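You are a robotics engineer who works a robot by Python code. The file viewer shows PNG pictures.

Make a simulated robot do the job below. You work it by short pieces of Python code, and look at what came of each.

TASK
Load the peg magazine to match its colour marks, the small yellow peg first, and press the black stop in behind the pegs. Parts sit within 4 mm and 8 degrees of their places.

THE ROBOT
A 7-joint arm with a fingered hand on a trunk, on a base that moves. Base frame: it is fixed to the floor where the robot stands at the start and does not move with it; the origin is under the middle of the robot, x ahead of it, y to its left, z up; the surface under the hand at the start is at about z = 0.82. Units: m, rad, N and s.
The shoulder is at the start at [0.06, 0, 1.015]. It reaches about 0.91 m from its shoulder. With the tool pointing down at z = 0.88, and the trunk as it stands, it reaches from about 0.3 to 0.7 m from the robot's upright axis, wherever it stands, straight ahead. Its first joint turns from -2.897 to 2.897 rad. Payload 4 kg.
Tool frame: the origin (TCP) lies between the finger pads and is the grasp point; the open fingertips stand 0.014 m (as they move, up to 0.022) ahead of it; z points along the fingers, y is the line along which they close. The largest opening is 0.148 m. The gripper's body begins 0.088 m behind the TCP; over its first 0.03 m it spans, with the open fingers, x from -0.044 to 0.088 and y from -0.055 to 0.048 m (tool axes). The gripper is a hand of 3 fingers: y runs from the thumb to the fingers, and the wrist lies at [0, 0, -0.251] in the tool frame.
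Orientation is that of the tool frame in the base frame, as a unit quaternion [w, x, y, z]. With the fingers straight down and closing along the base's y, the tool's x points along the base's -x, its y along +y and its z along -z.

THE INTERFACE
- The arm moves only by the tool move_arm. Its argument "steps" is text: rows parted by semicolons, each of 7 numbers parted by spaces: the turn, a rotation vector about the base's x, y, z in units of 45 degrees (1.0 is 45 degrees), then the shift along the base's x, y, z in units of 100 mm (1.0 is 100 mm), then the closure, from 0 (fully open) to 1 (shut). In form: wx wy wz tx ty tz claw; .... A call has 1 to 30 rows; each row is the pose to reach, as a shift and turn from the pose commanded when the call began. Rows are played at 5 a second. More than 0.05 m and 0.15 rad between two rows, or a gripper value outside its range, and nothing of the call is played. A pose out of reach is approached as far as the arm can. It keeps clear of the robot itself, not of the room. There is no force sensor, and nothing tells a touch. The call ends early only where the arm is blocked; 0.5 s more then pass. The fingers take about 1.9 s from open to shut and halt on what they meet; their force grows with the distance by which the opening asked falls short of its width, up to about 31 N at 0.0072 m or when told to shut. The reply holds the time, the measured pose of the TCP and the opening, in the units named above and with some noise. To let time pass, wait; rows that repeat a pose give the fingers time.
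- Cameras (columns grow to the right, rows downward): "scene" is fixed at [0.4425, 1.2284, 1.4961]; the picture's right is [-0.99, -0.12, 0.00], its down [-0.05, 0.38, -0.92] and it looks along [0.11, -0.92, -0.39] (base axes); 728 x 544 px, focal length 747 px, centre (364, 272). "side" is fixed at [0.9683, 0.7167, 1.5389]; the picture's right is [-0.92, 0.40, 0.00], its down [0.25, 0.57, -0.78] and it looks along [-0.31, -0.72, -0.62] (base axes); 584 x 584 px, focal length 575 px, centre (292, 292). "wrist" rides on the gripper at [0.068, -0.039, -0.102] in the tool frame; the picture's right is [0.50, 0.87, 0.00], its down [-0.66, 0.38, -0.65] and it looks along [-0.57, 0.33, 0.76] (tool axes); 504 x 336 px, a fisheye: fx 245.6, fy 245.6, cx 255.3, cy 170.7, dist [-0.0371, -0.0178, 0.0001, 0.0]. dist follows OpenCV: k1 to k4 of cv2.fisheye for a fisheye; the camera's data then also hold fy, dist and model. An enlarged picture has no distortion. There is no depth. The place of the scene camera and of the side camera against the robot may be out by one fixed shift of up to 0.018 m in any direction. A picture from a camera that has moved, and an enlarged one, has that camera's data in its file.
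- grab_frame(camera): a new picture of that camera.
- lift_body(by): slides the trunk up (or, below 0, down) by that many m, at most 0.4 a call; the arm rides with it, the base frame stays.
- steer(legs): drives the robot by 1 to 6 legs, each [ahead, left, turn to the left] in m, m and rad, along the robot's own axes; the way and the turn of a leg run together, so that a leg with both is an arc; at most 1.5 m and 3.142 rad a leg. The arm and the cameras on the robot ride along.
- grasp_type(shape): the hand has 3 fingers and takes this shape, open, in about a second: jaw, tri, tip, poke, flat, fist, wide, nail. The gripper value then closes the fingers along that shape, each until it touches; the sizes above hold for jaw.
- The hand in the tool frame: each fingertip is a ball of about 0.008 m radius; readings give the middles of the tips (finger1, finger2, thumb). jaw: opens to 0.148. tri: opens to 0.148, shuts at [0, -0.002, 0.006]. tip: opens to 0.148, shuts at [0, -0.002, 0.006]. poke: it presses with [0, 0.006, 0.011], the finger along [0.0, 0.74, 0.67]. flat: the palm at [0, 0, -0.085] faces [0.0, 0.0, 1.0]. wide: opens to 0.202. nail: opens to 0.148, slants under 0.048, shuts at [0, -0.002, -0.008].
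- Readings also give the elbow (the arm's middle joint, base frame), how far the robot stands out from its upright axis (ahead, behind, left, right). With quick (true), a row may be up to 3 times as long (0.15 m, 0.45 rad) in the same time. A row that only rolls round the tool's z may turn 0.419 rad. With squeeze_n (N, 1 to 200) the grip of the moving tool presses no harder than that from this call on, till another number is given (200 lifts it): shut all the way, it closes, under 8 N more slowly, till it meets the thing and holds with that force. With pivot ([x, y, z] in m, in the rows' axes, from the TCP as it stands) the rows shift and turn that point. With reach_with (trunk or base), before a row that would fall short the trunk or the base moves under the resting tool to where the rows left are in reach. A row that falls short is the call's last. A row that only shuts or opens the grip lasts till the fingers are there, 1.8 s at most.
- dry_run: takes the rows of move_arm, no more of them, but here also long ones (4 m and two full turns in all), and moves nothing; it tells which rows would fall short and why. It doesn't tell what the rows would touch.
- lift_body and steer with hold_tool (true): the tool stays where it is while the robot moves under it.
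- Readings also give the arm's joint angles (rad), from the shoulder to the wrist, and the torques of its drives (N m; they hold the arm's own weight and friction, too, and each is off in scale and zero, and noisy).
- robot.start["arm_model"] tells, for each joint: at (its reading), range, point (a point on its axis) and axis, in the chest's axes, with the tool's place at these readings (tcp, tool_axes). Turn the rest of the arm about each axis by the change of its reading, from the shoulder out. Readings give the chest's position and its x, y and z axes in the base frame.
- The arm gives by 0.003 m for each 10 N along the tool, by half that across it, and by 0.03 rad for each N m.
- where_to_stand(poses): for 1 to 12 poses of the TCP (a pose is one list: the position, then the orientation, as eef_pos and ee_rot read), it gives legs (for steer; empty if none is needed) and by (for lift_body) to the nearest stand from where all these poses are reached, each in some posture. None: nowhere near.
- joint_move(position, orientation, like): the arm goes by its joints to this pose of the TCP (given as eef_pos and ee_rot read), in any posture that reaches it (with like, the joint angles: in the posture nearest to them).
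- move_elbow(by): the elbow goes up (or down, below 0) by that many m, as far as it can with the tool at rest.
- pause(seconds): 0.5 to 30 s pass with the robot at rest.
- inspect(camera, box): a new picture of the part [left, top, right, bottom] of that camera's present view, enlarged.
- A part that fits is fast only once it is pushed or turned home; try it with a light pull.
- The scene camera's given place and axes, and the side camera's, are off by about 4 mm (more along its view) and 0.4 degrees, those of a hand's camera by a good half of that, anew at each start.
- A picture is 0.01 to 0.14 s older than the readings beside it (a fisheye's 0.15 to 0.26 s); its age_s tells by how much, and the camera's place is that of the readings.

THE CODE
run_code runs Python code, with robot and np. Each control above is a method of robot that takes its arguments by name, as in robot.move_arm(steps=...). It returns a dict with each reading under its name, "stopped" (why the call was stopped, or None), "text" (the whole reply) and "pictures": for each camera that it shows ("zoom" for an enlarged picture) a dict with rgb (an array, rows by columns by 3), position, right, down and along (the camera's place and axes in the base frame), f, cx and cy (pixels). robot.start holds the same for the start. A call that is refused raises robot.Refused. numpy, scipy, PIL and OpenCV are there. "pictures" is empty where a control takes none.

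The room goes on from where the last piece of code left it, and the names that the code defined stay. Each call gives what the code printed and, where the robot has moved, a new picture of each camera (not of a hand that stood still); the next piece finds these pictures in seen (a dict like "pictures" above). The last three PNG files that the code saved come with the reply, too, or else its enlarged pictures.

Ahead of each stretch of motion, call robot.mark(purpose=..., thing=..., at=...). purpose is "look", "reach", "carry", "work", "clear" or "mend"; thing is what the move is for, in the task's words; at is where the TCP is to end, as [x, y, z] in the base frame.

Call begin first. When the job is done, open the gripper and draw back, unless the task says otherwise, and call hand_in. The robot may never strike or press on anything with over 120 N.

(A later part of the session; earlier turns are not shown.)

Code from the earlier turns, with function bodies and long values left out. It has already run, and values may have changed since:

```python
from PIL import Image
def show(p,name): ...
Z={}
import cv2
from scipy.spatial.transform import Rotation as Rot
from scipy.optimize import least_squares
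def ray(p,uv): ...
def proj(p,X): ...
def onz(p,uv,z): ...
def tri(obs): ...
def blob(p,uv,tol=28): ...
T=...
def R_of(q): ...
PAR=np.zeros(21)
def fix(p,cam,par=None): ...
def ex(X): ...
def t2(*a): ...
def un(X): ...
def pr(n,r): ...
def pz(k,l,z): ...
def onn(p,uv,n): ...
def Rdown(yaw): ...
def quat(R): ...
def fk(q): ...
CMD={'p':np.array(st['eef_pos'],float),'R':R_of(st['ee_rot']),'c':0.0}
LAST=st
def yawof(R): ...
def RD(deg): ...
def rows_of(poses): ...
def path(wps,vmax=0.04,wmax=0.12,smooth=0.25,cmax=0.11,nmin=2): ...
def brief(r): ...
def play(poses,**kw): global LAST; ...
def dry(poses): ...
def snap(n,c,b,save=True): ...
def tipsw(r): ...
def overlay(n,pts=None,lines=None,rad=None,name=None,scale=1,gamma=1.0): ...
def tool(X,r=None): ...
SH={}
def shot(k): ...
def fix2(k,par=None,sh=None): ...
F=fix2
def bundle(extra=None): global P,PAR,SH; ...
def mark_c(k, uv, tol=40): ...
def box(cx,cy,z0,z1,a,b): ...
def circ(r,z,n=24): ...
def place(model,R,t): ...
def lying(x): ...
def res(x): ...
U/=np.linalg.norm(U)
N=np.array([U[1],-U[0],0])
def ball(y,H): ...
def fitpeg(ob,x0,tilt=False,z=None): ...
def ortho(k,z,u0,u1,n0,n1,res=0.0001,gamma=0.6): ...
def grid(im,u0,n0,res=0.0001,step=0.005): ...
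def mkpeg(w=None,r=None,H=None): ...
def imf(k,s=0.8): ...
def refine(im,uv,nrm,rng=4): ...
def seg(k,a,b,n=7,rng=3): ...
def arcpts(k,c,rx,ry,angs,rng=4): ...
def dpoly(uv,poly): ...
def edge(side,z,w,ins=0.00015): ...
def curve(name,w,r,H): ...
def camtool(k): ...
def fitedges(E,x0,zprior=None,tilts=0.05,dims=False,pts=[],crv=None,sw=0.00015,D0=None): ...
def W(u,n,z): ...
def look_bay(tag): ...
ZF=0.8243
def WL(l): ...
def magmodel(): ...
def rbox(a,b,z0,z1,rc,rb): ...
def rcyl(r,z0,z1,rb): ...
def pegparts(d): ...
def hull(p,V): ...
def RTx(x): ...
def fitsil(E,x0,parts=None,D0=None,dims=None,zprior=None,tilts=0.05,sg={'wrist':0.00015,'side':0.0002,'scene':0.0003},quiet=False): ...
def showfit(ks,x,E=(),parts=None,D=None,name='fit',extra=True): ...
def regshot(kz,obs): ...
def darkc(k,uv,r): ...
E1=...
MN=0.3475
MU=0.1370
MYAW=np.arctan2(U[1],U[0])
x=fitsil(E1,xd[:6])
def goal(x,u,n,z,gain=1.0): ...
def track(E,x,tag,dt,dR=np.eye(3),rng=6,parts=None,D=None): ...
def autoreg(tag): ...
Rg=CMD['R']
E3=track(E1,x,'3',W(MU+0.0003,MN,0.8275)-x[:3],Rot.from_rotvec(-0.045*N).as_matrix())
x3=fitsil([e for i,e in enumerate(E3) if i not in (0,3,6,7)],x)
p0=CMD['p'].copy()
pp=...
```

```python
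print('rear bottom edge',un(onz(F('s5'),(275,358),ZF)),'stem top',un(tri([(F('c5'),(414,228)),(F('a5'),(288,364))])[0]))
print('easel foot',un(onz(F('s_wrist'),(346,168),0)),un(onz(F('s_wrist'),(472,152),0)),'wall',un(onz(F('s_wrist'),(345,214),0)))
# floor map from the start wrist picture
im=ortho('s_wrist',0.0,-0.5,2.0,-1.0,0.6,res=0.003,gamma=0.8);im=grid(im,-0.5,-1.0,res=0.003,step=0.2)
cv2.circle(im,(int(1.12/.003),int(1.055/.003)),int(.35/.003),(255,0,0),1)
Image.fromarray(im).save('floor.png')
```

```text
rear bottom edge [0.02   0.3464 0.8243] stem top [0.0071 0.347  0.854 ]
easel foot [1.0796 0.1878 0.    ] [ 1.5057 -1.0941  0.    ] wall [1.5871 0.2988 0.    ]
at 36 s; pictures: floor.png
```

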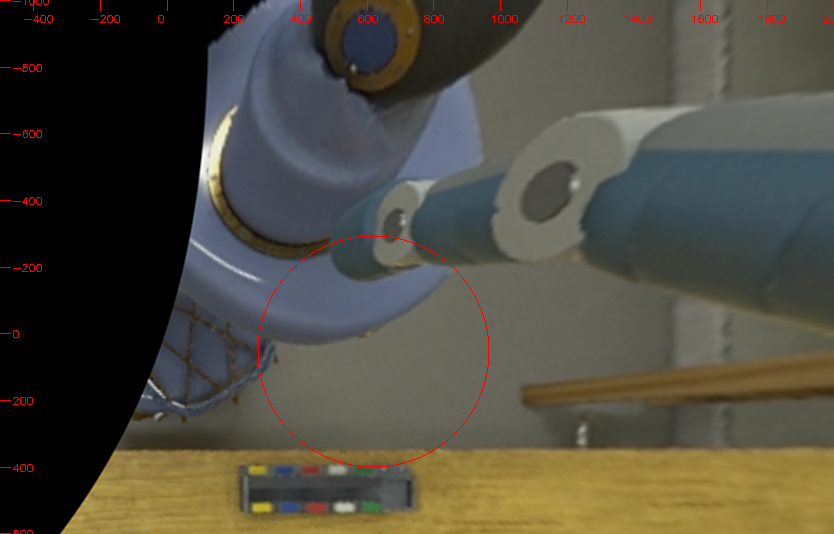

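```python
robot.mark(purpose='clear',thing='small yellow peg',at=list(CMD['p']+[0.01,0.02,0.06]))
p0=CMD['p'].copy()
pp=[(p0,Rg,0.8),(p0+[0,0,0.001],Rg,0.78)]
CMDsave=dict(CMD);CMD['p']=pp[-1][0];CMD['c']=0.78
pp+=path([(p0+[0,0,0.025],Rg,0.78,0.015),(p0+[0.015,0.02,0.06],RD(0),0.78)])
CMD.update(CMDsave)
r=play(pp)
def rebase(r):
    global LAST
    LAST=r;CMD['p']=np.array(r['eef_pos'],float);CMD['R']=R_of(r['ee_rot']);brief(r)
robot.mark(purpose='reach',thing='blue peg',at=[0.927,0.2465,0.853])
r=robot.lift_body(by=0.10);rebase(r)
x0_,y0_,h0=r['robot x, y, heading'];tgt=W(0.615,0.05,0)[:2];hT=np.arctan2(N[1],N[0]);th=hT-h0
d=np.array([[np.cos(h0),np.sin(h0)],[-np.sin(h0),np.cos(h0)]])@(tgt-[x0_,y0_])
V=np.array([[np.sin(th),-(1-np.cos(th))],[1-np.cos(th),np.sin(th)]])/th
leg=list(np.linalg.solve(V,d))+[th];print(leg,tgt)
r=robot.steer(legs=[[float(v) for v in leg]]);rebase(r);print(r['text'])
print(un(np.array(r['robot x, y, heading'][:2]+[0])))
```

```text
t 38.6 stopped None pos [ 0.3079 -0.1612  0.9119] un [0.0338 0.3459 0.9119] err mm [-0.1446  1.4123 -0.9863] yaw 0.00 z [ 0.     -0.0057 -1.    ] w 0.0333
 tips [[0.0217, 0.0121, 0.0061], [-0.021, 0.0121, 0.0059], [0.0005, -0.024, 0.0061]] 
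 q [-1.016, 0.243, -1.709, 2.321, 0.311, 0.874, -0.899] tau [0.59, -1.44, -0.78, -5.35, 0.02, 0.18, 0.07] chest [0.0002, 0.0018, 1.015] robot [-0.0013, -0.0011, -0.003]
t 40.3 stopped None pos [ 0.3072 -0.1622  1.0126] un [0.0326 0.3459 1.0126] err mm [0. 0. 0.] yaw -0.16 z [ 0.0014 -0.0014 -1.    ] w 0.0333
 tips [[0.0217, 0.0121, 0.0061], [-0.021, 0.0121, 0.0059], [0.0005, -0.024, 0.0061]] 
 q [-1.007, 0.234, -1.698, 2.321, 0.304, 0.873, -0.892] tau [-0.3, -1.07, -1.19, -5.56, -0.01, 0.19, -0.02] chest [0.0002, -0.0, 1.1153] robot [-0.0013, -0.0011, -0.003]
[np.float64(0.22687276240195864), np.float64(0.5848925556117202), np.float64(-0.5766628102574001)] [0.3787 0.4872]
t 44.0 stopped None pos [0.55   0.1766 1.0122] un [0.449  0.3634 1.0122] err mm [0. 0. 0.] yaw -32.87 z [-0.0008 -0.0027 -1.    ] w 0.0333
 tips [[0.0217, 0.0121, 0.0061], [-0.021, 0.0121, 0.0059], [0.0005, -0.024, 0.0061]] 
 q [-1.011, 0.236, -1.703, 2.321, 0.304, 0.873, -0.894] tau [-0.28, -1.18, -1.34, -4.89, 0.0, 0.06, 0.03] chest [0.3794, 0.4797, 1.1165] robot [0.3762, 0.4789, -0.573]
time_s: 44.0
eef_pos: [0.55, 0.1766, 1.0122]
ee_rot: [0.001, 0.878, 0.478, -0.001]
grip_width: 0.0333
shape: jaw
fingertips: [[0.0217, 0.0121, 0.0061], [-0.021, 0.0121, 0.0059], [0.0005, -0.024, 0.0061]]
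joint angles: [-1.011, 0.236, -1.703, 2.321, 0.304, 0.873, -0.894]
joint torques: [-0.28, -1.18, -1.34, -4.89, 0.0, 0.06, 0.03]
elbow: [0.511, 0.4499, 1.4435]
trunk travel left (down, up): [-0.55, 0.04]
robot x, y, heading: [0.3762, 0.4789, -0.573]
stands out: [0.364, 0.353, 0.324, 0.303]
chest position: [0.3794, 0.4797, 1.1165]
chest axes: [[0.8401, -0.5424, -0.0001], [0.5424, 0.8401, -0.0004], [0.0003, 0.0002, 1.0]]
[0.6067 0.0524 0.    ]
at 44 s; pictures: scene, wrist, side
```

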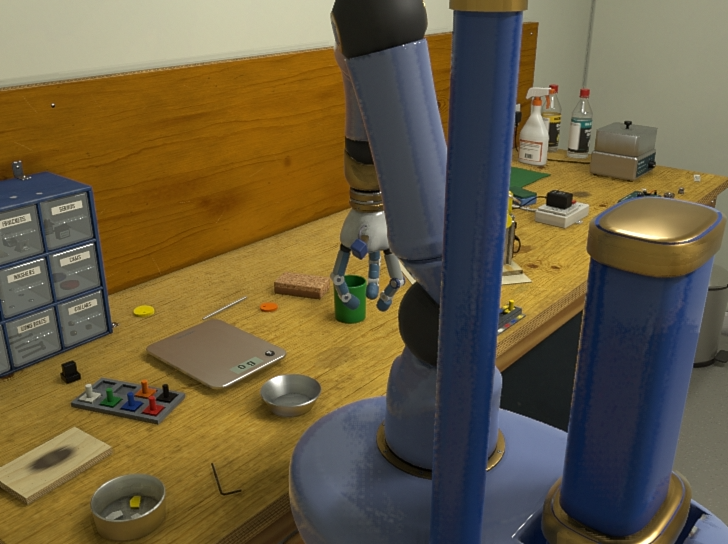

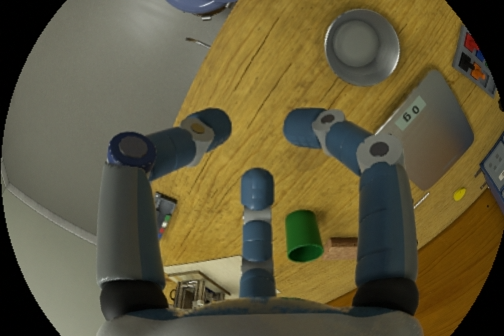

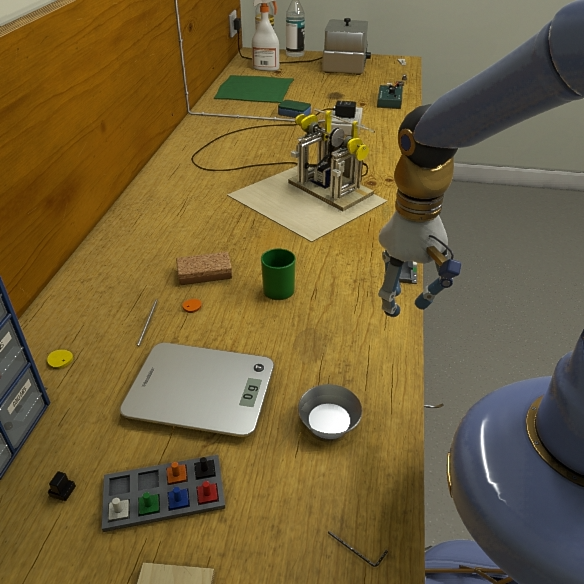

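```python
for nm,p_,y_ in [('white',P['white'],18.9),('blue slot',W(0.032,0.3475,0.853),-3.3),('bay',W(0.137,0.3475,0.853),-3.3),('stop',np.array([1.073,0.165,0.85]),0)]:
    print(nm);dry([(p_,RD(y_),0.78)])
hb=P['blue'].copy();hb[2]=0.885
pp=path([(hb+[-0.05,-0.005,0.04],RD(16),0.78),(hb,RD(18.9),0.78,0.025)],vmax=0.045)
pp.append(pp[-1])
r=play(pp)
snap('t1','wrist',[170,40,345,215]);snap('ts1','side',[95,420,235,560]);snap('tc1','scene',[60,340,200,440])
```

```text
white
1 every row is in reach
fingertips at the last pose, as now bent (base frame): [[1.01, 0.254, 0.846], [1.023, 0.215, 0.846], [0.983, 0.223, 0.846]]
blue slot
1 every row is in reach
fingertips at the last pose, as now bent (base frame): [[0.321, -0.144, 0.848], [0.318, -0.186, 0.848], [0.284, -0.163, 0.848]]
bay
1 every row is in reach
fingertips at the last pose, as now bent (base frame): [[0.378, -0.056, 0.848], [0.376, -0.098, 0.848], [0.341, -0.075, 0.848]]
stop
1 would fall short: row 1 (row 1: the arm is stretched; short by 0.044 m and 0.052 rad; no clear posture reaches the last pose from here; it does with the base 0.1 m ahead and 0.0 to the left; it does with the tool turned by [0.0, -0.524, 0.0] rad about the base axes; with reach_with the robot looks for a place from which the rows are in reach)
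fingertips at the last pose, as now bent (base frame): [[1.084, 0.185, 0.845], [1.084, 0.143, 0.845], [1.048, 0.164, 0.845]]
t 47.2 stopped None pos [0.9285 0.2462 0.887 ] un [0.7146 0.642  0.887 ] err mm [ 0.8181 -0.1063  2.    ] yaw 19.06 z [ 0.0005 -0.0028 -1.    ] w 0.0336
 tips [[0.0217, 0.0121, 0.0061], [-0.021, 0.0121, 0.0059], [0.0005, -0.024, 0.0061]] 
 q [-0.63, 0.932, -0.695, 1.475, 0.665, 0.979, -1.148] tau [0.3, -18.22, -2.95, -4.32, -0.11, 0.13, 0.0] chest [0.379, 0.4793, 1.1164] robot [0.3759, 0.4787, -0.573]
at 47 s; pictures: scene, wrist, side, t1.png, ts1.png, tc1.png
```

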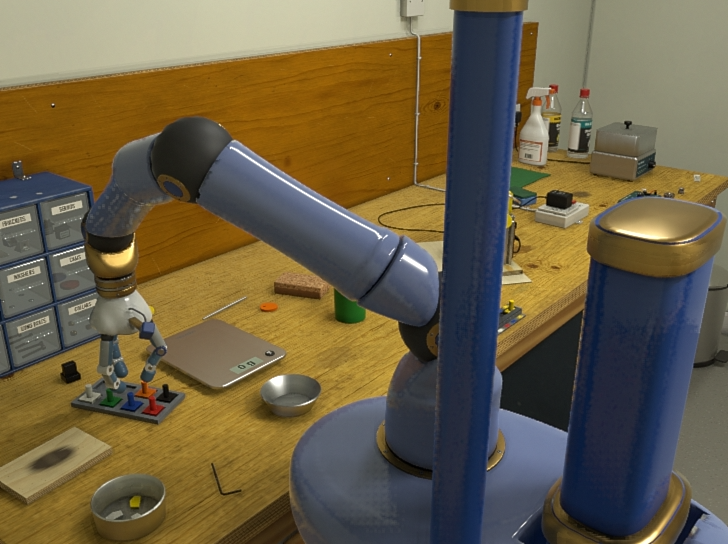

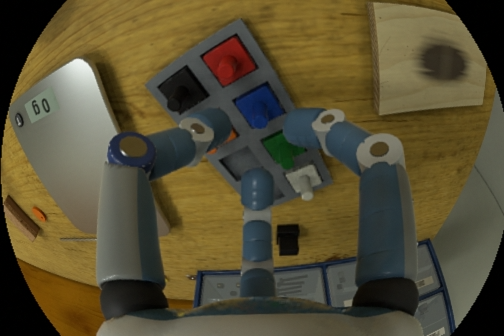

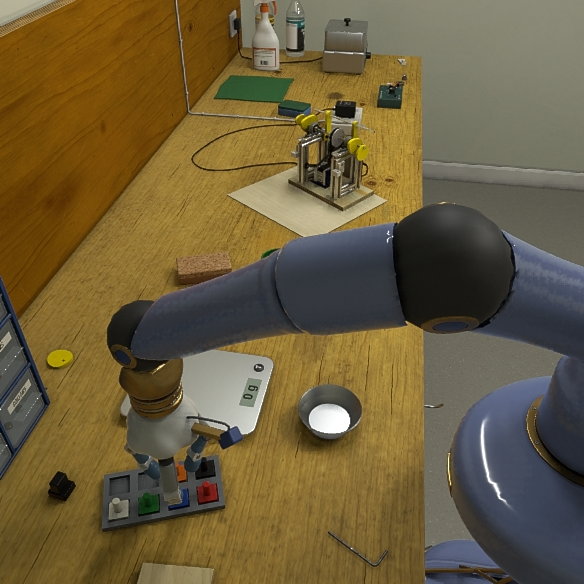

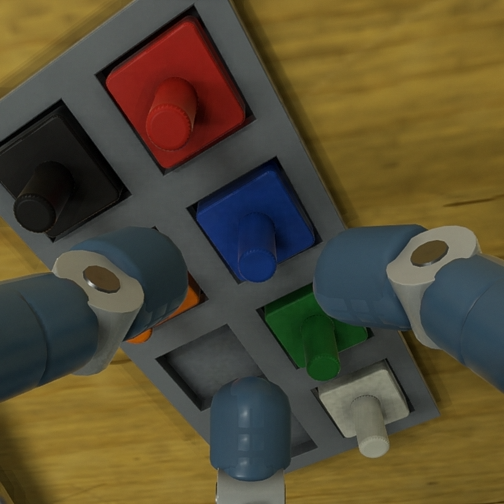

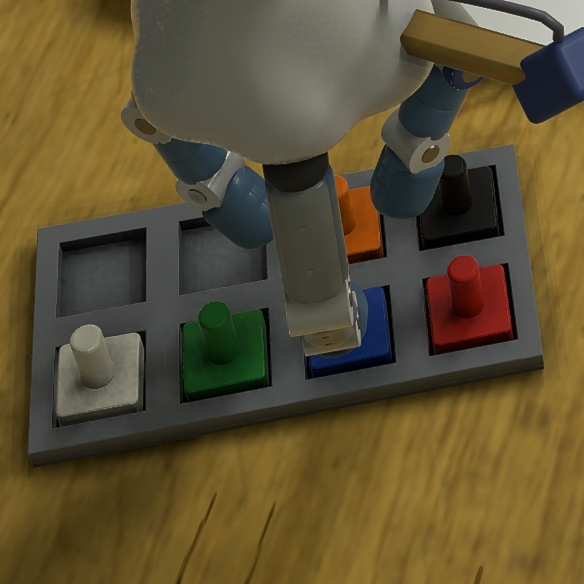

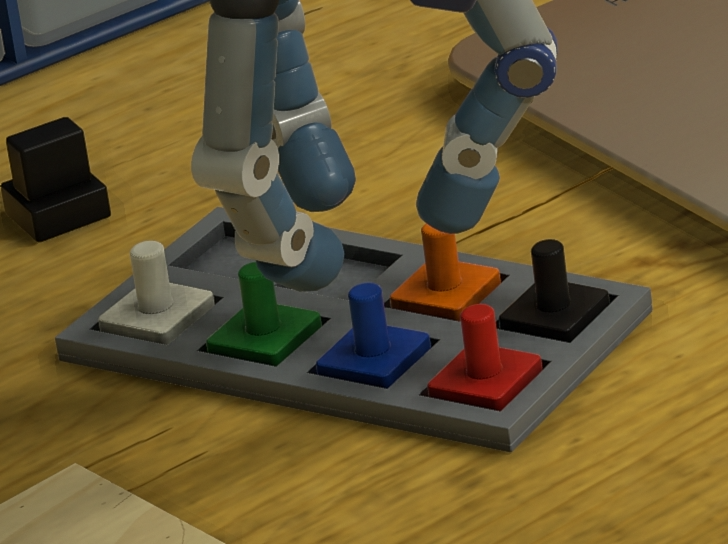

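```python
TT={'red':(169,128.5),'black':(34,212),'blue':(257,263),'green':(323,364),'white':(373,443)}
def locate(k,TT,sp=0.005):
    p=F(k)
    def res(d): return np.concatenate([(proj(p,P[n]+d)[0]-uv)/0.8 for n,uv in TT.items()]+[d/sp])
    s=least_squares(res,np.zeros(3),x_scale=0.001);print('offset mm',s.x*1000,'res',np.round(s.fun,1));return s.x
dT=locate('t1',TT)
print(P['blue']+dT,camtool('t1')[0],LAST['eef_pos'],CMD['p'])
# cross-check height from the fixed cameras with the fingertips
tw=tipsw(LAST);overlay('tc1',list(tw),rad=0.008,scale=1.3);overlay('ts1',list(tw),rad=0.008,scale=1.3)
```

```text
offset mm [ 0.5332  2.3091 -1.0548] res [ 0.5 -1.9  2.6 -1.8 -0.1  0.2 -2.   2.7 -2.   2.1  0.1  0.5 -0.2]
[0.9282 0.2486 0.8503] [0.9273 0.247  0.8858] [0.9285, 0.2462, 0.887] [0.9277 0.2463 0.885 ]
at 47 s; pictures: tc1.png, ts1.png
```

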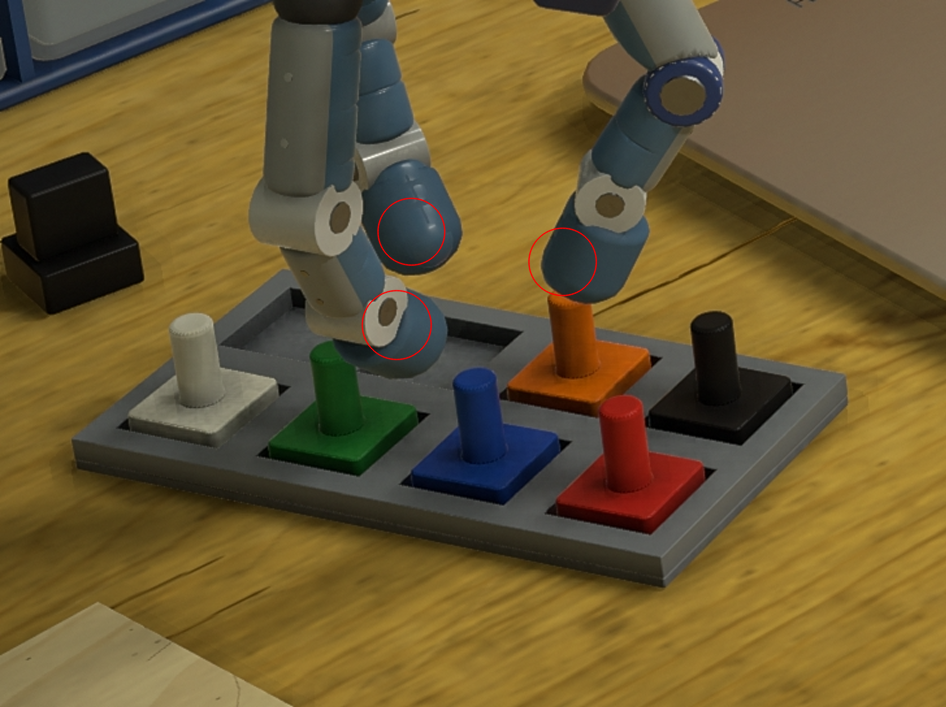

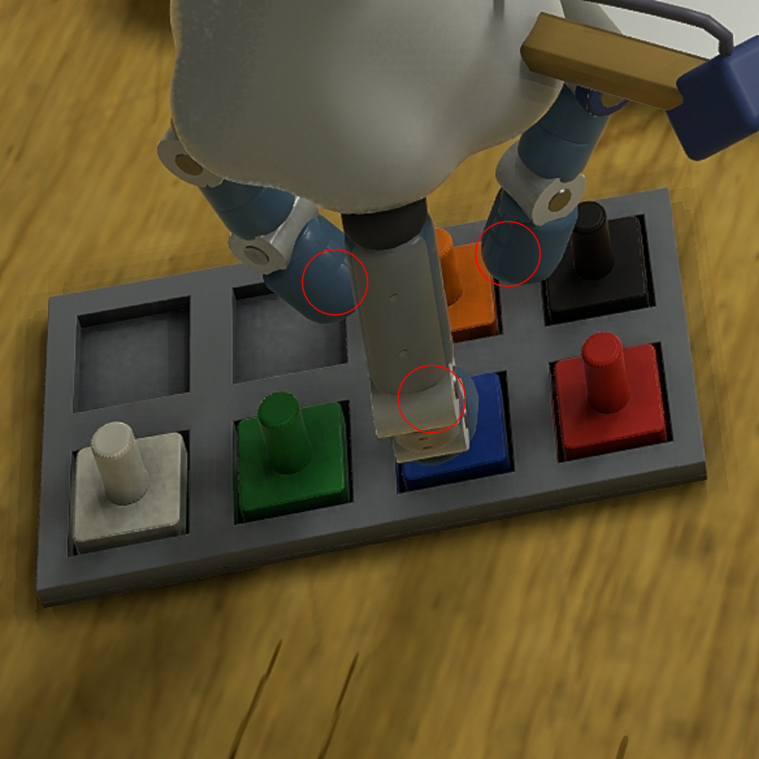

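```python
def locate(k,TT,ref,sp=0.005):
    p=F(k);c=P[ref]
    def X(d,n): return c+Rot.from_rotvec([0,0,d[3]]).apply(P[n]-c)+d[:3]
    def res(d): return np.concatenate([(proj(p,X(d,n))[0]-uv)/0.8 for n,uv in TT.items()]+[d/[sp,sp,sp,0.02]])
    s=least_squares(res,np.zeros(4),x_scale=0.001);print('offset mm',s.x[:3]*1000,'yaw',np.degrees(s.x[3]),'res',np.round(s.fun,1));return {n:X(s.x,n) for n in T}
PT=locate('t1',TT,'blue');tc=camtool('t1')[0];print(PT['blue']-tc)
g=CMD['p']+(PT['blue']-tc);g[2]=0.8505
pp=path([(g+[0,0,0.018],RD(18.9),0.78),(g,RD(18.9),0.78,0.008)],vmax=0.012,smooth=0.15);pp.append(pp[-1])
r=play(pp)
snap('t2','wrist',[200,100,315,215]);snap('tc2','scene',[95,365,165,425])
print(camtool('t2')[0])
```

```text
offset mm [ 0.4632  2.2914 -1.2225] yaw 0.5586763437146626 res [-1.5 -1.3  2.4  0.2 -0.4 -0.4 -0.8  1.5  0.4  0.6  0.1  0.5 -0.2  0.5]
[ 0.0009  0.0016 -0.0357]
t 48.6 stopped None pos [0.9291 0.2478 0.8517] un [0.7162 0.6416 0.8517] err mm [ 0.5564 -0.0711  1.2   ] yaw 19.12 z [ 0.0005 -0.0028 -1.    ] w 0.0336
 tips [[0.0217, 0.0121, 0.0061], [-0.021, 0.0121, 0.0059], [0.0005, -0.024, 0.0061]] 
 q [-0.609, 0.986, -0.653, 1.477, 0.689, 0.915, -1.161] tau [0.23, -17.9, -3.13, -4.49, -0.02, 0.17, 0.05] chest [0.379, 0.4793, 1.1164] robot [0.3759, 0.4787, -0.573]
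[0.9281 0.2474 0.8516]
at 49 s; pictures: scene, wrist, side, t2.png, tc2.png
```

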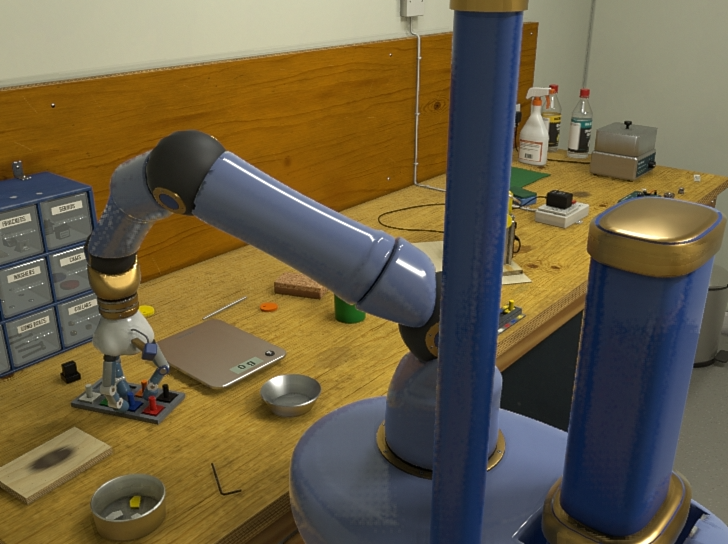

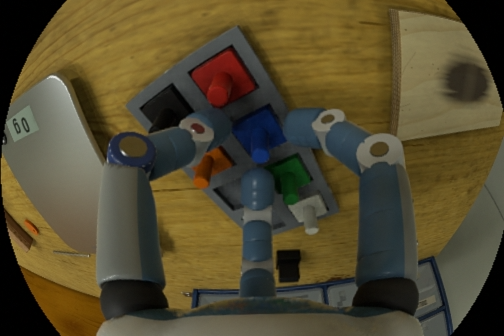

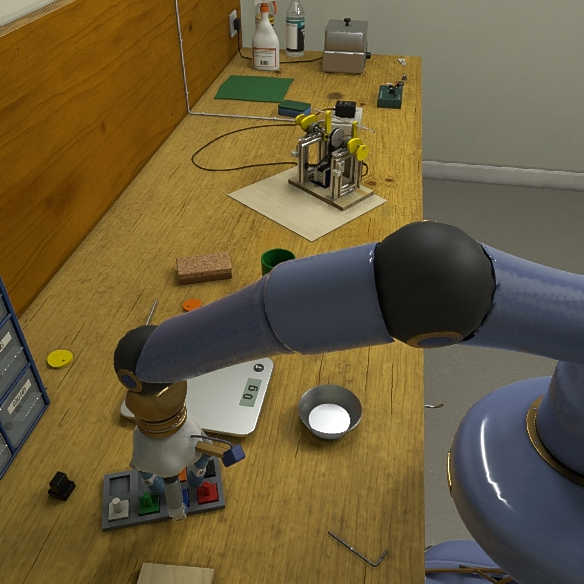

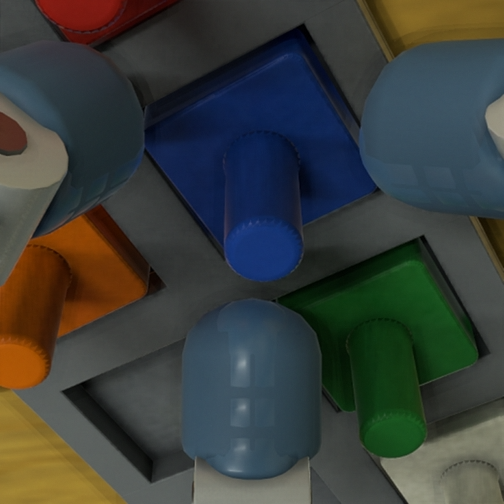

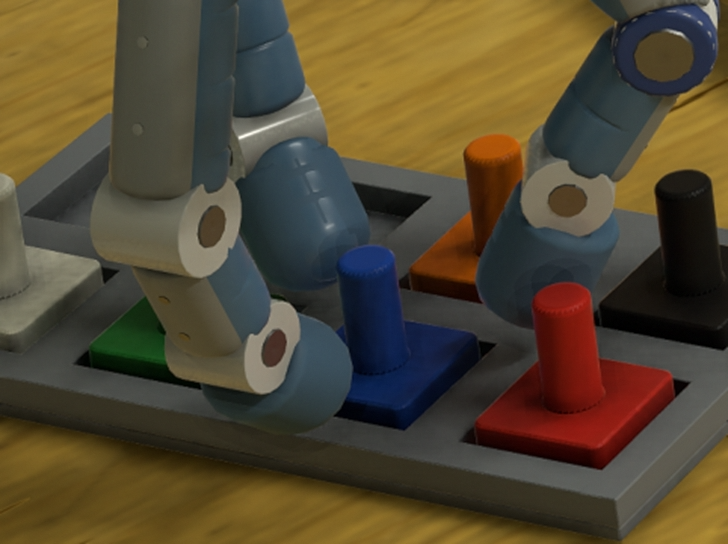

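```python
def intool(k,uv,z):
    q=fix(Z[k],'wrist');pt,Rt=camtool(k);o,d=ray(q,uv);o=(o-pt)@Rt;d=d@Rt;return o+d*(z-o[2])/d[2]
print('yellow held',intool('a1',(256,424),-0.0005),intool('w16z',(259,405),-0.0005),'before closing',intool('w14z',(244,237),-0.0005))
print('blue',intool('t2',(264,248),-0.0005))
k='t2'
Eb=[(k,'s',arcpts(k,(264,248),40,34,range(-10,200,20),2)),(k,'b',seg(k,(152,157),(212,240),5,2)),(k,'b',seg(k,(308,224),(368,195),5,2))]
xb=fitsil(Eb,list(PT['blue']-[0,0,0.029])+[np.radians(79),0,0],tilts=0.001,zprior=(0.8222,0.0005));print(np.degrees(xb[3]));showfit([k],xb,Eb,extra=False)
```

```text
yellow held [-0.0006  0.0008 -0.0005] [-0.0008  0.0011 -0.0005] before closing [ 0.0011 -0.0019 -0.0005]
blue [ 0.0008  0.0011 -0.0005]
un mm [716.4885 642.0315 821.8485] yaw-mag 23.32 tilt about u,n [-0.0077 -0.0321] dims [] rms 0.79
  res [('t2', 's', 0.09, 0.11), ('t2', 'b', -0.11, 0.06), ('t2', 'b', 0.02, 0.01)]
80.11142708472559
at 49 s; pictures: fit.png
```

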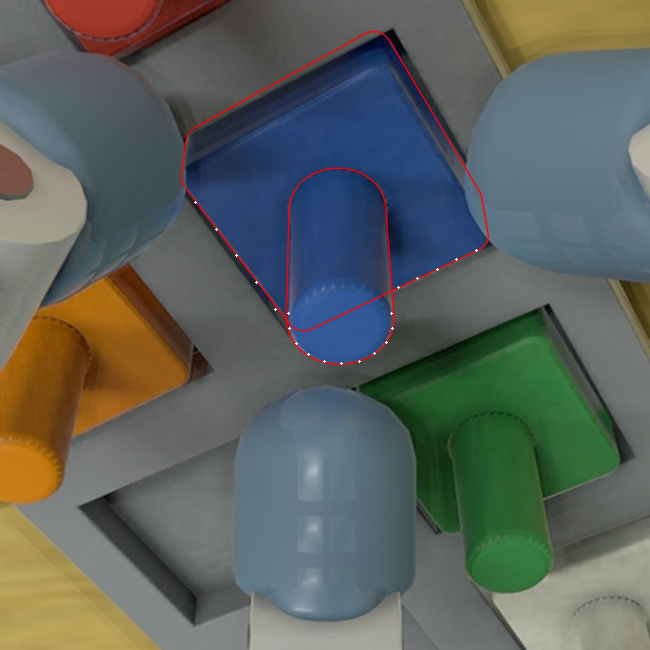

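```python
Rb=CMD['R'];g=CMD['p']+Rb@[0.0007,0.0003,0.0004]
pp=[(g,Rb,1.0),(g,Rb,1.0),(g,Rb,1.0)]
r=play(pp,squeeze_n=5)
snap('t3','wrist',[205,70,310,175]);snap('tc3','scene',[95,365,165,425])
```

```text
t 50.3 stopped None pos [0.9293 0.2478 0.8514] un [0.7163 0.6418 0.8514] err mm [ 0.6993 -0.8305  1.3   ] yaw 19.12 z [ 0.0005 -0.0028 -1.    ] w 0.0077
 tips [[0.0104, 0.0052, 0.0045], [-0.009, 0.0053, 0.0067], [0.0005, -0.0114, 0.0048]] 
 q [-0.609, 0.988, -0.651, 1.477, 0.689, 0.915, -1.161] tau [-0.15, -18.21, -3.1, -4.35, -0.06, 0.15, 0.02] chest [0.379, 0.4792, 1.1164] robot [0.3759, 0.4787, -0.573]
at 50 s; pictures: scene, wrist, side, t3.png, tc3.png
```

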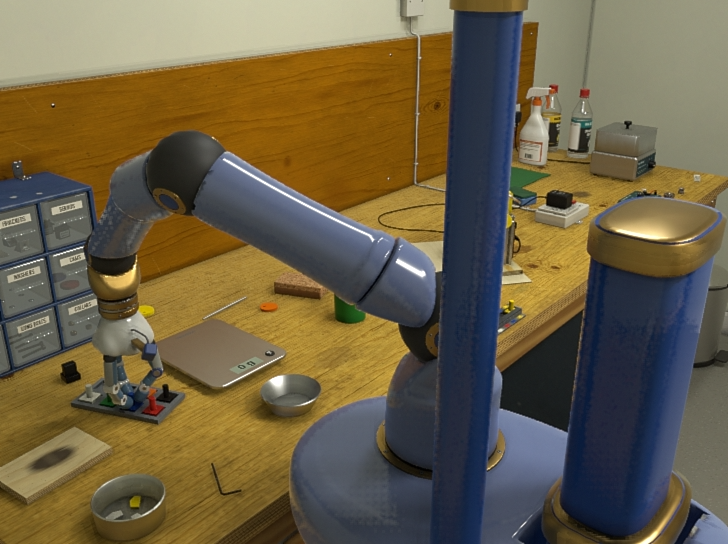

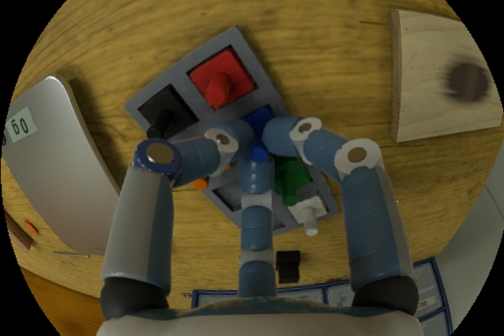

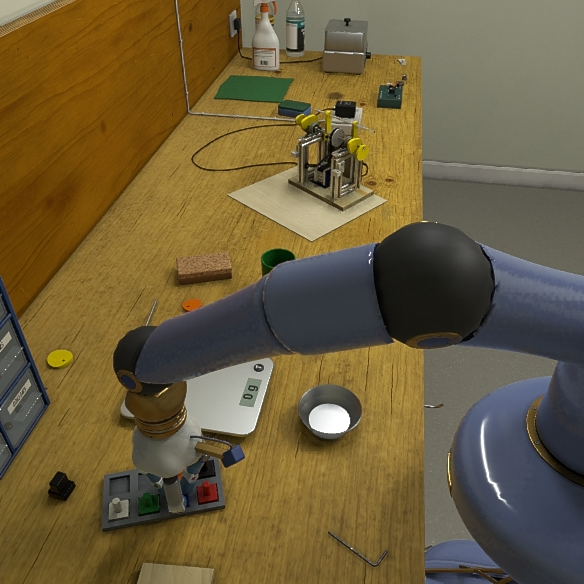

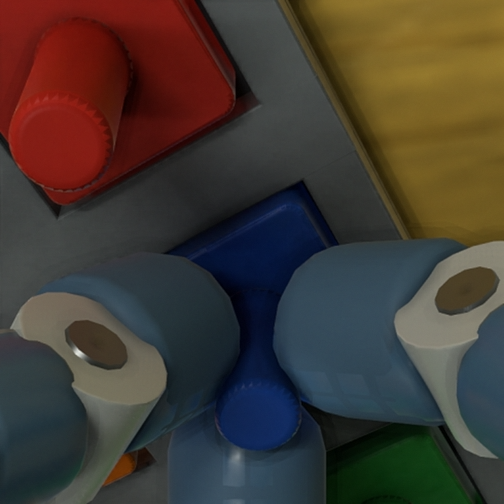

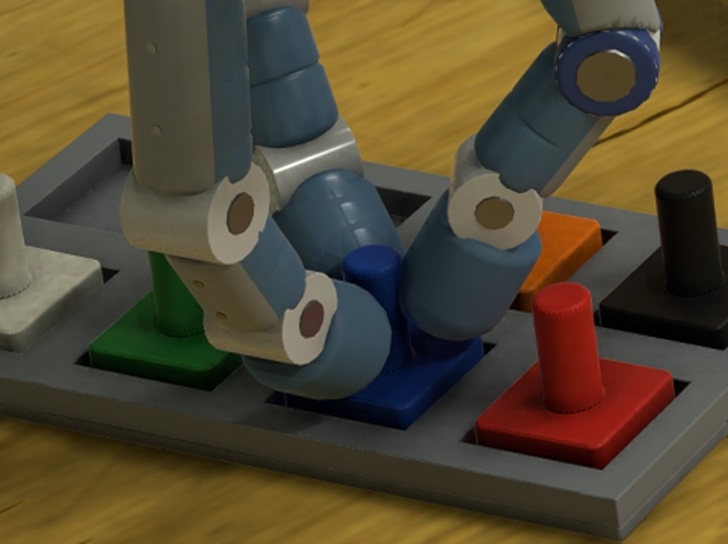

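```python
def carry_to_bay(yaw,hov,thing):
    robot.mark(purpose='carry',thing=thing,at=list(hov))
    p0=CMD['p'].copy();R0=CMD['R']
    top=p0+[0,0,0.042]
    pp=path([(p0+[0,0,0.012],R0,1,0.005),(top,R0,1,0.015),(W(0.55,0.55,0.90),RD(yawof(R0)*0.7+0.3*yaw),1),(hov+W(0.025,0.012,0.018),RD(yaw),1),(hov+[0,0,0.006],RD(yaw),1,0.015),(hov,RD(yaw),1,0.006)],vmax=0.044,smooth=0.22)
    pp.append(pp[-1]);print(len(pp));return play(pp)
def look2(tag):
    snap('a'+tag,'wrist',[205,70,310,175]);snap('s'+tag,'side',[378,240,434,296])
r=carry_to_bay(-3.9,W(MU,MN,0.869),'blue peg');look2('6')
```

```text
25
t 55.4 stopped None pos [ 0.3649 -0.0765  0.8692] un [0.1359 0.3472 0.8692] err mm [-0.8756 -0.7804  0.2   ] yaw -3.89 z [-0.0043 -0.0013 -1.    ] w 0.0072
 tips [[0.0104, 0.0052, 0.0045], [-0.0091, 0.0042, 0.0059], [-0.0006, -0.011, 0.0064]] 
 q [0.635, 0.96, -0.749, 1.536, 0.75, 0.948, -2.126] tau [-0.41, -18.13, -3.56, -4.11, 0.03, 0.0, -0.01] chest [0.3783, 0.478, 1.1146] robot [0.3759, 0.4787, -0.573]
at 55 s; pictures: scene, wrist, side, a6.png, s6.png
```

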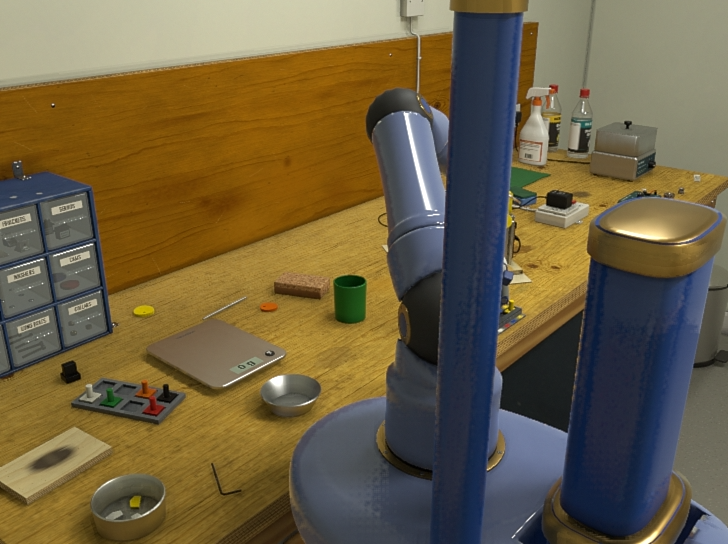

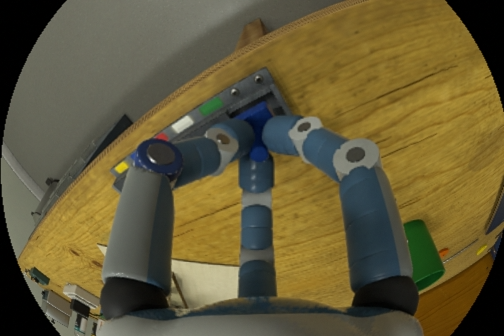

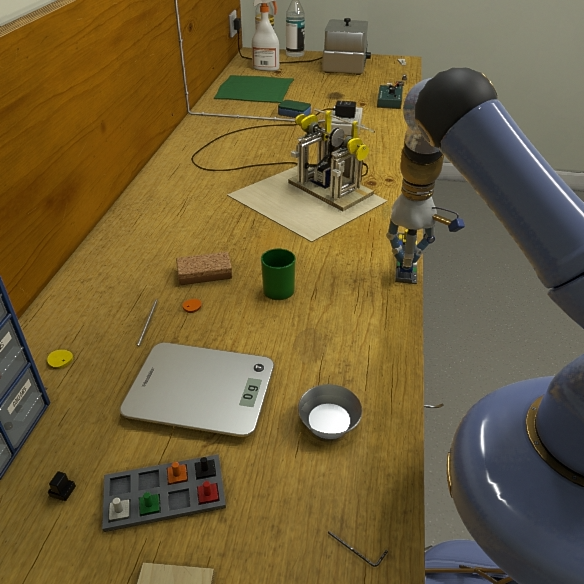

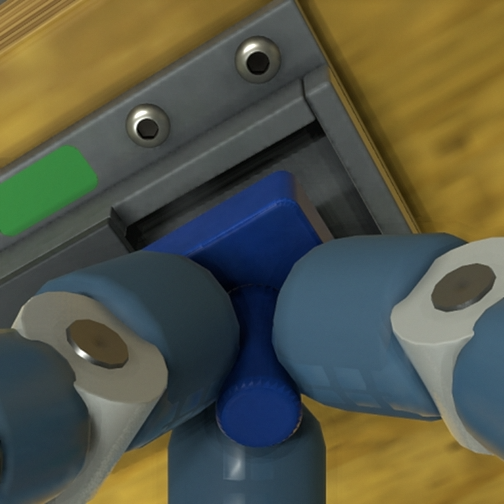

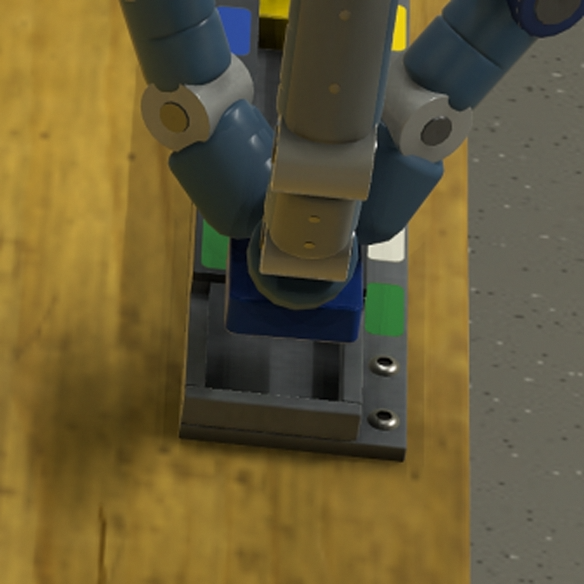

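```python
def regshot(kz,obs,sp=(.003,.003,.0015,.0025,.0025,.01),x0=None):
    key=shot(kz)
    def res(x):
        r=[x/np.array(sp)]
        for k,X,uv,s in obs: r.append((proj(fix2(k,PAR,{key:x}),X)[0]-uv)/s)
        return np.concatenate(r)
    s=least_squares(res,np.zeros(6),x_scale=0.001);SH[key]=s.x;print('shot corr',s.x*1000,'res',np.round(s.fun[6:],1));return s.x
SHG=np.zeros(6)
def autoreg(tag,guess=None):
    global SHG
    a='a'+tag;m='m'+tag;snap(m,'wrist',[100,45,290,190],save=False)
    SH[shot(a)]=SHG.copy();im=imf(a,3).mean(2);obs=[]
    for i,nm in enumerate(('m10','m11')):
        uv=proj(F(a),P[nm])[0] if guess is None else guess[i];u,v=int(uv[0]),int(uv[1]);r=14
        if not(r+16<u<504-r-16 and r+16<v<504-r-16): continue
        g=cv2.GaussianBlur(im,(0,0),9)-im;w=g[v-r:v+r+1,u-r:u+r+1];j=np.unravel_index(np.argmax(w),w.shape)
        obs.append((a,P[nm],darkc(a,(u-r+j[1],v-r+j[0]),15),1.5))
    regshot(a,obs)
    for i in (9,8,5):
        uv=proj(F(m),P['m%d'%i])[0];c,ar=mark_c(m,uv,38)
        q=F(m);ex_=cv2.contourArea(proj(q,[P['m%d'%i]+a_*0.009*U+b_*0.004*N for a_,b_ in [(1,1),(1,-1),(-1,-1),(-1,1)]]).astype(np.float32))
        print(i,np.round(c-uv,1),round(ar/ex_,2),end='; ')
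        if np.linalg.norm(c-uv)<8 and 0.75<ar/ex_<1.1: obs.append((m,P['m%d'%i],c,0.5))
    SHG=regshot(a,obs)
autoreg('6',[(147,128),(259,62)])
E6=[('a6','b',seg('a6',(153,243),(277,173))),('a6','b',seg('a6',(300,186),(330,232),4)),('a6','s',arcpts('a6',(259,411),43,36,range(10,180,20),2)),
('s6','b',seg('s6',(234,333),(352,341))),('s6','b',seg('s6',(229,250),(225,322),6)),('s6','b',seg('s6',(364,280),(362,332),5))]
x6=fitsil(E6,list(W(MU,MN-0.003,0.839))+[MYAW,0,0]);showfit(['a6','s6'],x6,E6)
```

```text
shot corr [-0.0567 -1.2164  0.2632 -0.0048 -0.0032 -2.0888] res [-0.2 -0.1  0.2  0.2]
9 [ 0.8 -1.1] 0.99; 8 [ 1.  -1.5] 0.65; 5 [ 3. -1.] 0.77; shot corr [-0.252  -0.8073  1.754  -0.3792  0.3422 -4.3953] res [ 0.2 -0.8 -0.1 -0.2  0.1  1.  -0.2 -0.1]
un mm [136.4375 345.4055 842.6567] yaw-mag 1.10 tilt about u,n [ 1.4509 -0.2471] dims [] rms 1.46
  res [('a6', 'b', 0.25, 0.04), ('a6', 'b', 0.09, 0.09), ('a6', 's', -0.01, 0.09), ('s6', 'b', -0.32, 0.08), ('s6', 'b', 0.23, 0.27), ('s6', 'b', -0.28, 0.3)]
at 55 s; pictures: fit.png
```

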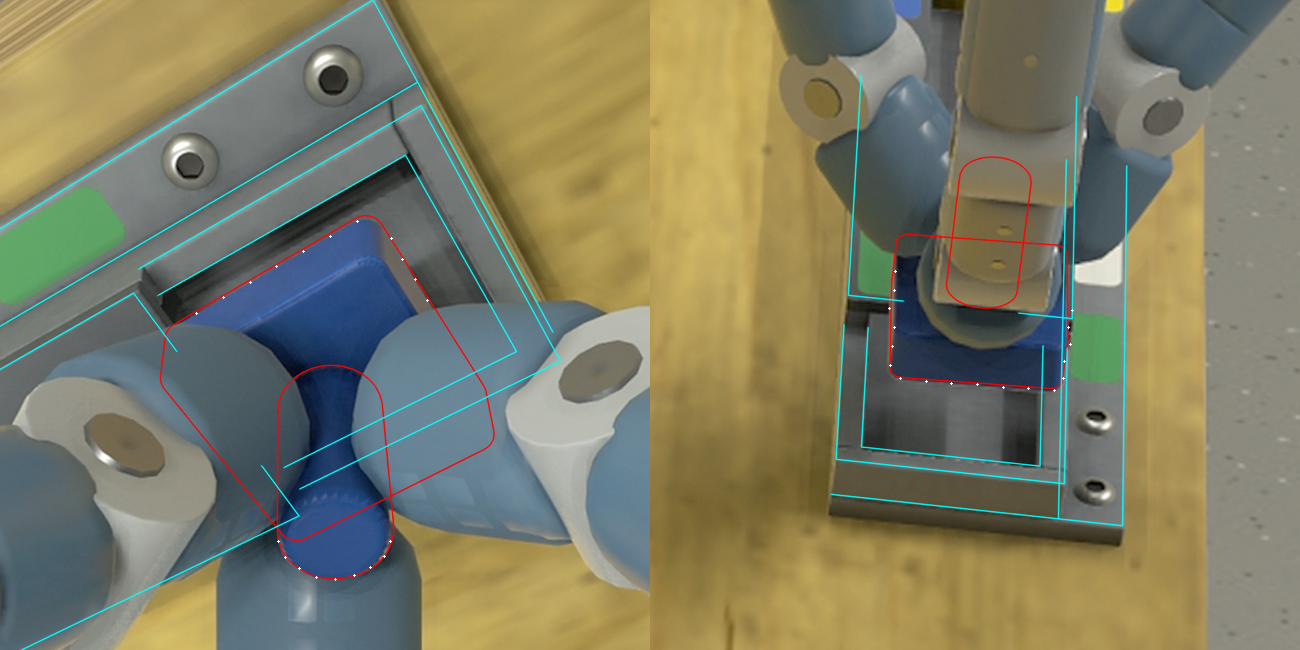

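```python
def step_to(x,E,tag,z,gain=0.8,u=None,n=None,rng=5,parts=None,D=None,drop=()):
    u=MU if u is None else u;n=MN if n is None else n
    R0=CMD['R'].copy();pg,Rg=goal(x,u,n,z,gain);print('move mm',(un(pg)-un(CMD['p']))*1000)
    mid=pg.copy();mid[2]=pg[2]+0.45*(CMD['p'][2]-pg[2])
    pp=path([(mid,Rg,1),(pg,Rg,1)],vmax=0.004,wmax=0.025,smooth=0.15);pp+=[pp[-1]]
    play(pp);look2(tag);autoreg(tag)
    E2=track(E,x,tag,W(u,n,z)-x[:3],Rg@R0.T,rng,parts,D)
    xx=np.array(list(W(u,n,z))+[MYAW,0,0]);x2=fitsil([e for i,e in enumerate(E2) if i not in drop],xx,parts,D);showfit(['a'+tag,'s'+tag],x2,E2,parts,D);return x2,E2
x7,E7=step_to(x6,E6,'7',0.8332)
```

```text
move mm [ 0.4486  1.5673 -9.4179]
t 56.6 stopped None pos [ 0.3657 -0.0784  0.8594] un [0.1347 0.3489 0.8594] err mm [-1.6326 -2.1973 -0.1821] yaw -4.78 z [ 0.0182 -0.005  -0.9998] w 0.0071
 tips [[0.0104, 0.0052, 0.0045], [-0.0091, 0.0042, 0.0059], [-0.0006, -0.011, 0.0064]] 
 q [0.654, 0.97, -0.728, 1.534, 0.773, 0.939, -2.129] tau [-0.01, -17.4, -3.44, -4.54, 0.0, 0.03, 0.04] chest [0.3782, 0.478, 1.1146] robot [0.3759, 0.4787, -0.573]
shot corr [ 0.9782  0.165  -0.3096  0.0558 -0.0901 -2.6903] res [ 0.1 -0.4 -0.   0.3]
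9 [ 1. -1.] 0.98; 8 [0.7 0.6] 0.74; 5 [ 2.2 -1. ] 0.74; shot corr [ 0.814   0.6207  0.9752 -0.1422  0.1525 -0.9458] res [ 0.7 -1.  -0.   0.3 -0.5  0.6]
un mm [136.6476 347.8816 833.3699] yaw-mag -0.73 tilt about u,n [ 0.4957 -0.6342] dims [] rms 1.66
  res [('a7', 'b', 0.13, 0.06), ('a7', 'b', 0.05, 0.49), ('a7', 's', 0.05, 0.22), ('s7', 'b', -0.15, 0.19), ('s7', 'b', 0.03, 0.38), ('s7', 'b', -0.23, 0.14)]
at 57 s; pictures: scene, wrist, side, a7.png, s7.png, fit.png
```

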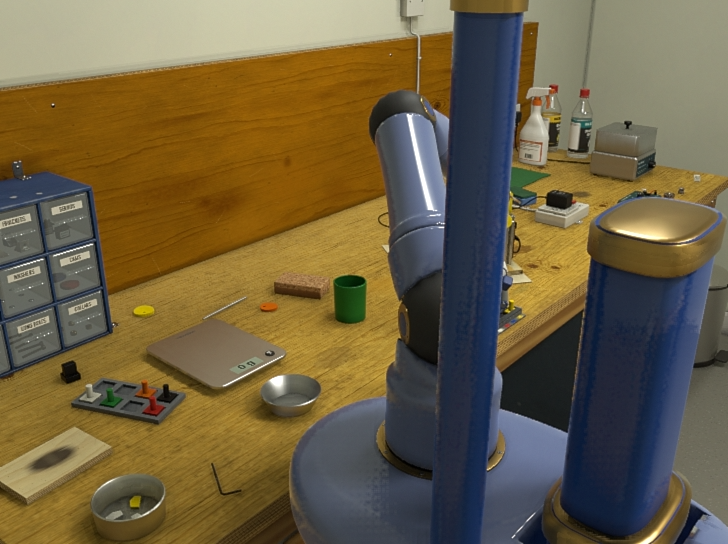

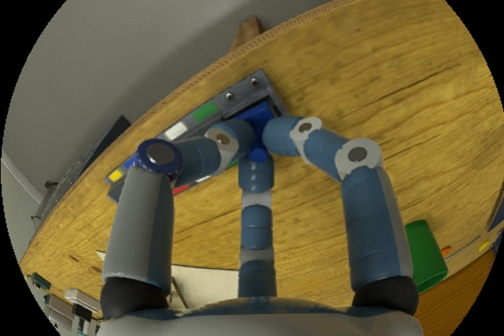

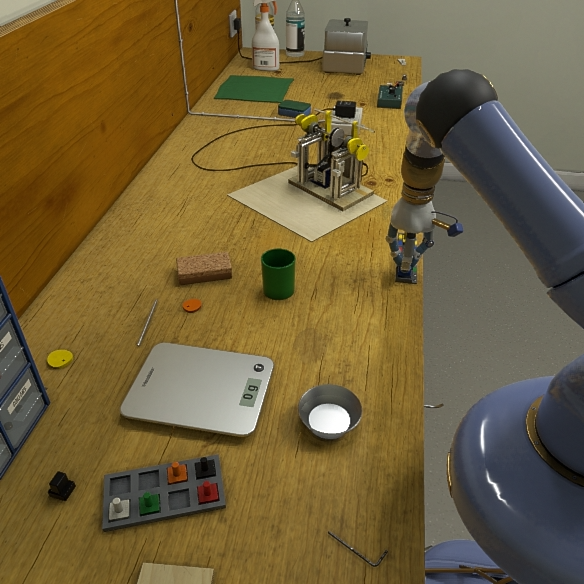

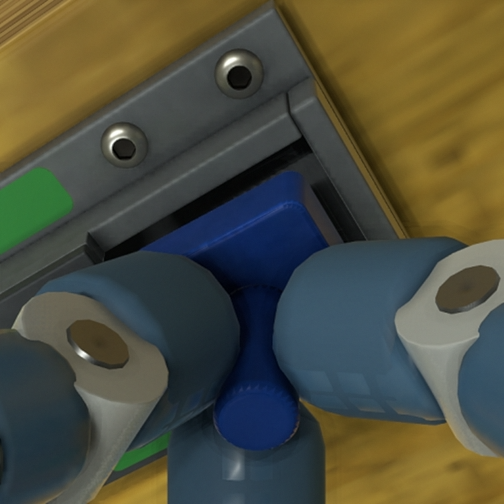

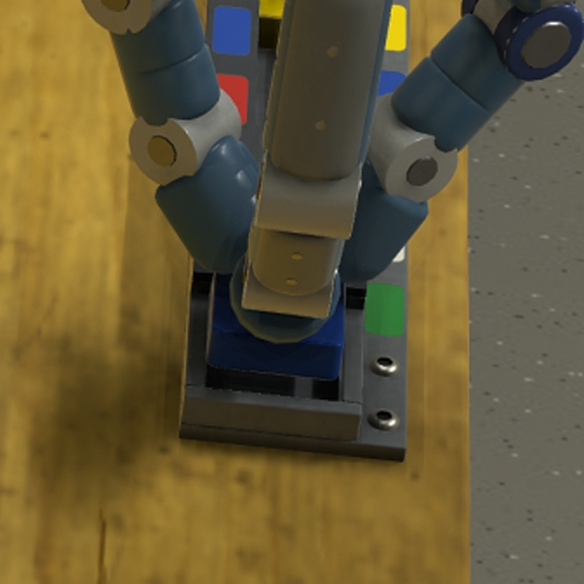

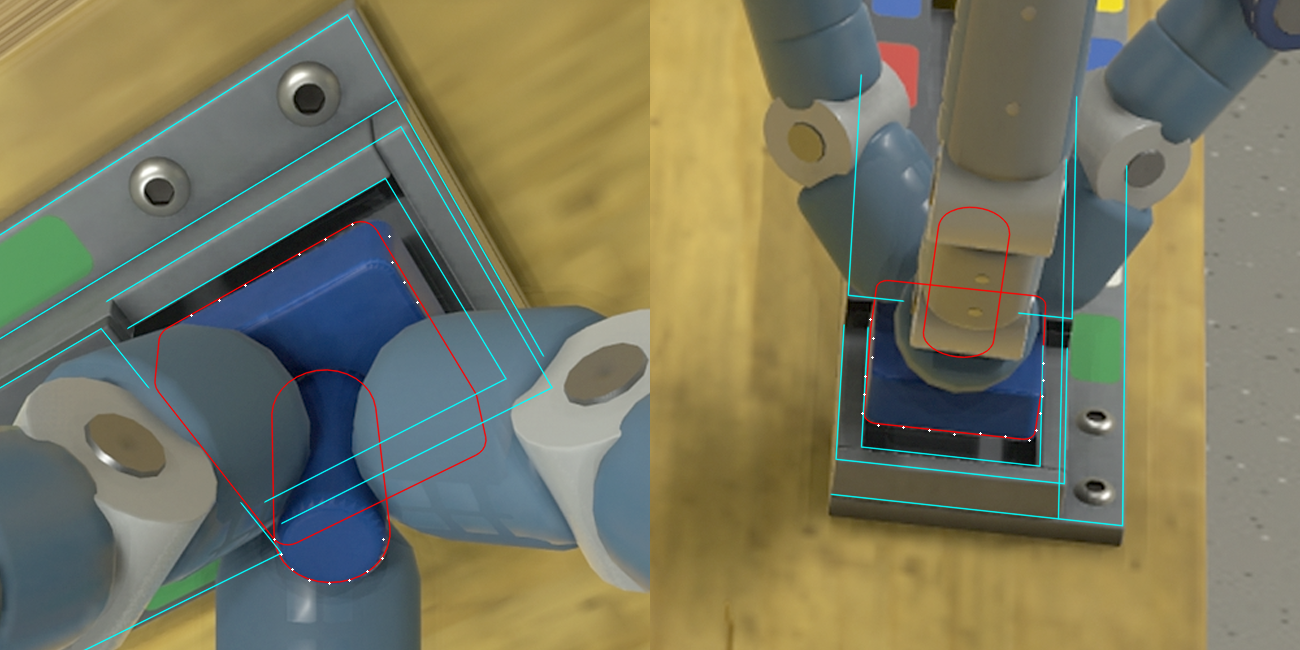

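```python
E7=[('a7','b',seg('a7',(153,247),(283,174))),('a7','b',seg('a7',(308,185),(338,235),4,2)),('a7','s',arcpts('a7',(257,415),43,36,range(10,180,20),2)),
('s7','b',seg('s7',(216,368),(330,379))),('s7','b',seg('s7',(212,290),(207,358),6,2)),('s7','b',seg('s7',(344,315),(340,370),5,2))]
x7=fitsil(E7,x7);showfit(['a7','s7'],x7,E7)
im=np.hstack([cv2.resize((255*(np.asarray(Z[k]['rgb'])[a:a+200,b:b+240]/255.)**0.55).astype(np.uint8),None,fx=3,fy=3,interpolation=cv2.INTER_CUBIC) for k,a,b in [('s7',240,160),('a7',120,130)]]);Image.fromarray(im).save('z.png')
```

```text
un mm [138.5501 347.9602 833.9688] yaw-mag -0.35 tilt about u,n [-0.0213  2.7626] dims [] rms 1.17
  res [('a7', 'b', 0.19, 0.09), ('a7', 'b', 0.02, 0.01), ('a7', 's', 0.02, 0.09), ('s7', 'b', -0.18, 0.14), ('s7', 'b', 0.28, 0.3), ('s7', 'b', -0.02, 0.14)]
at 57 s; pictures: fit.png, z.png
```

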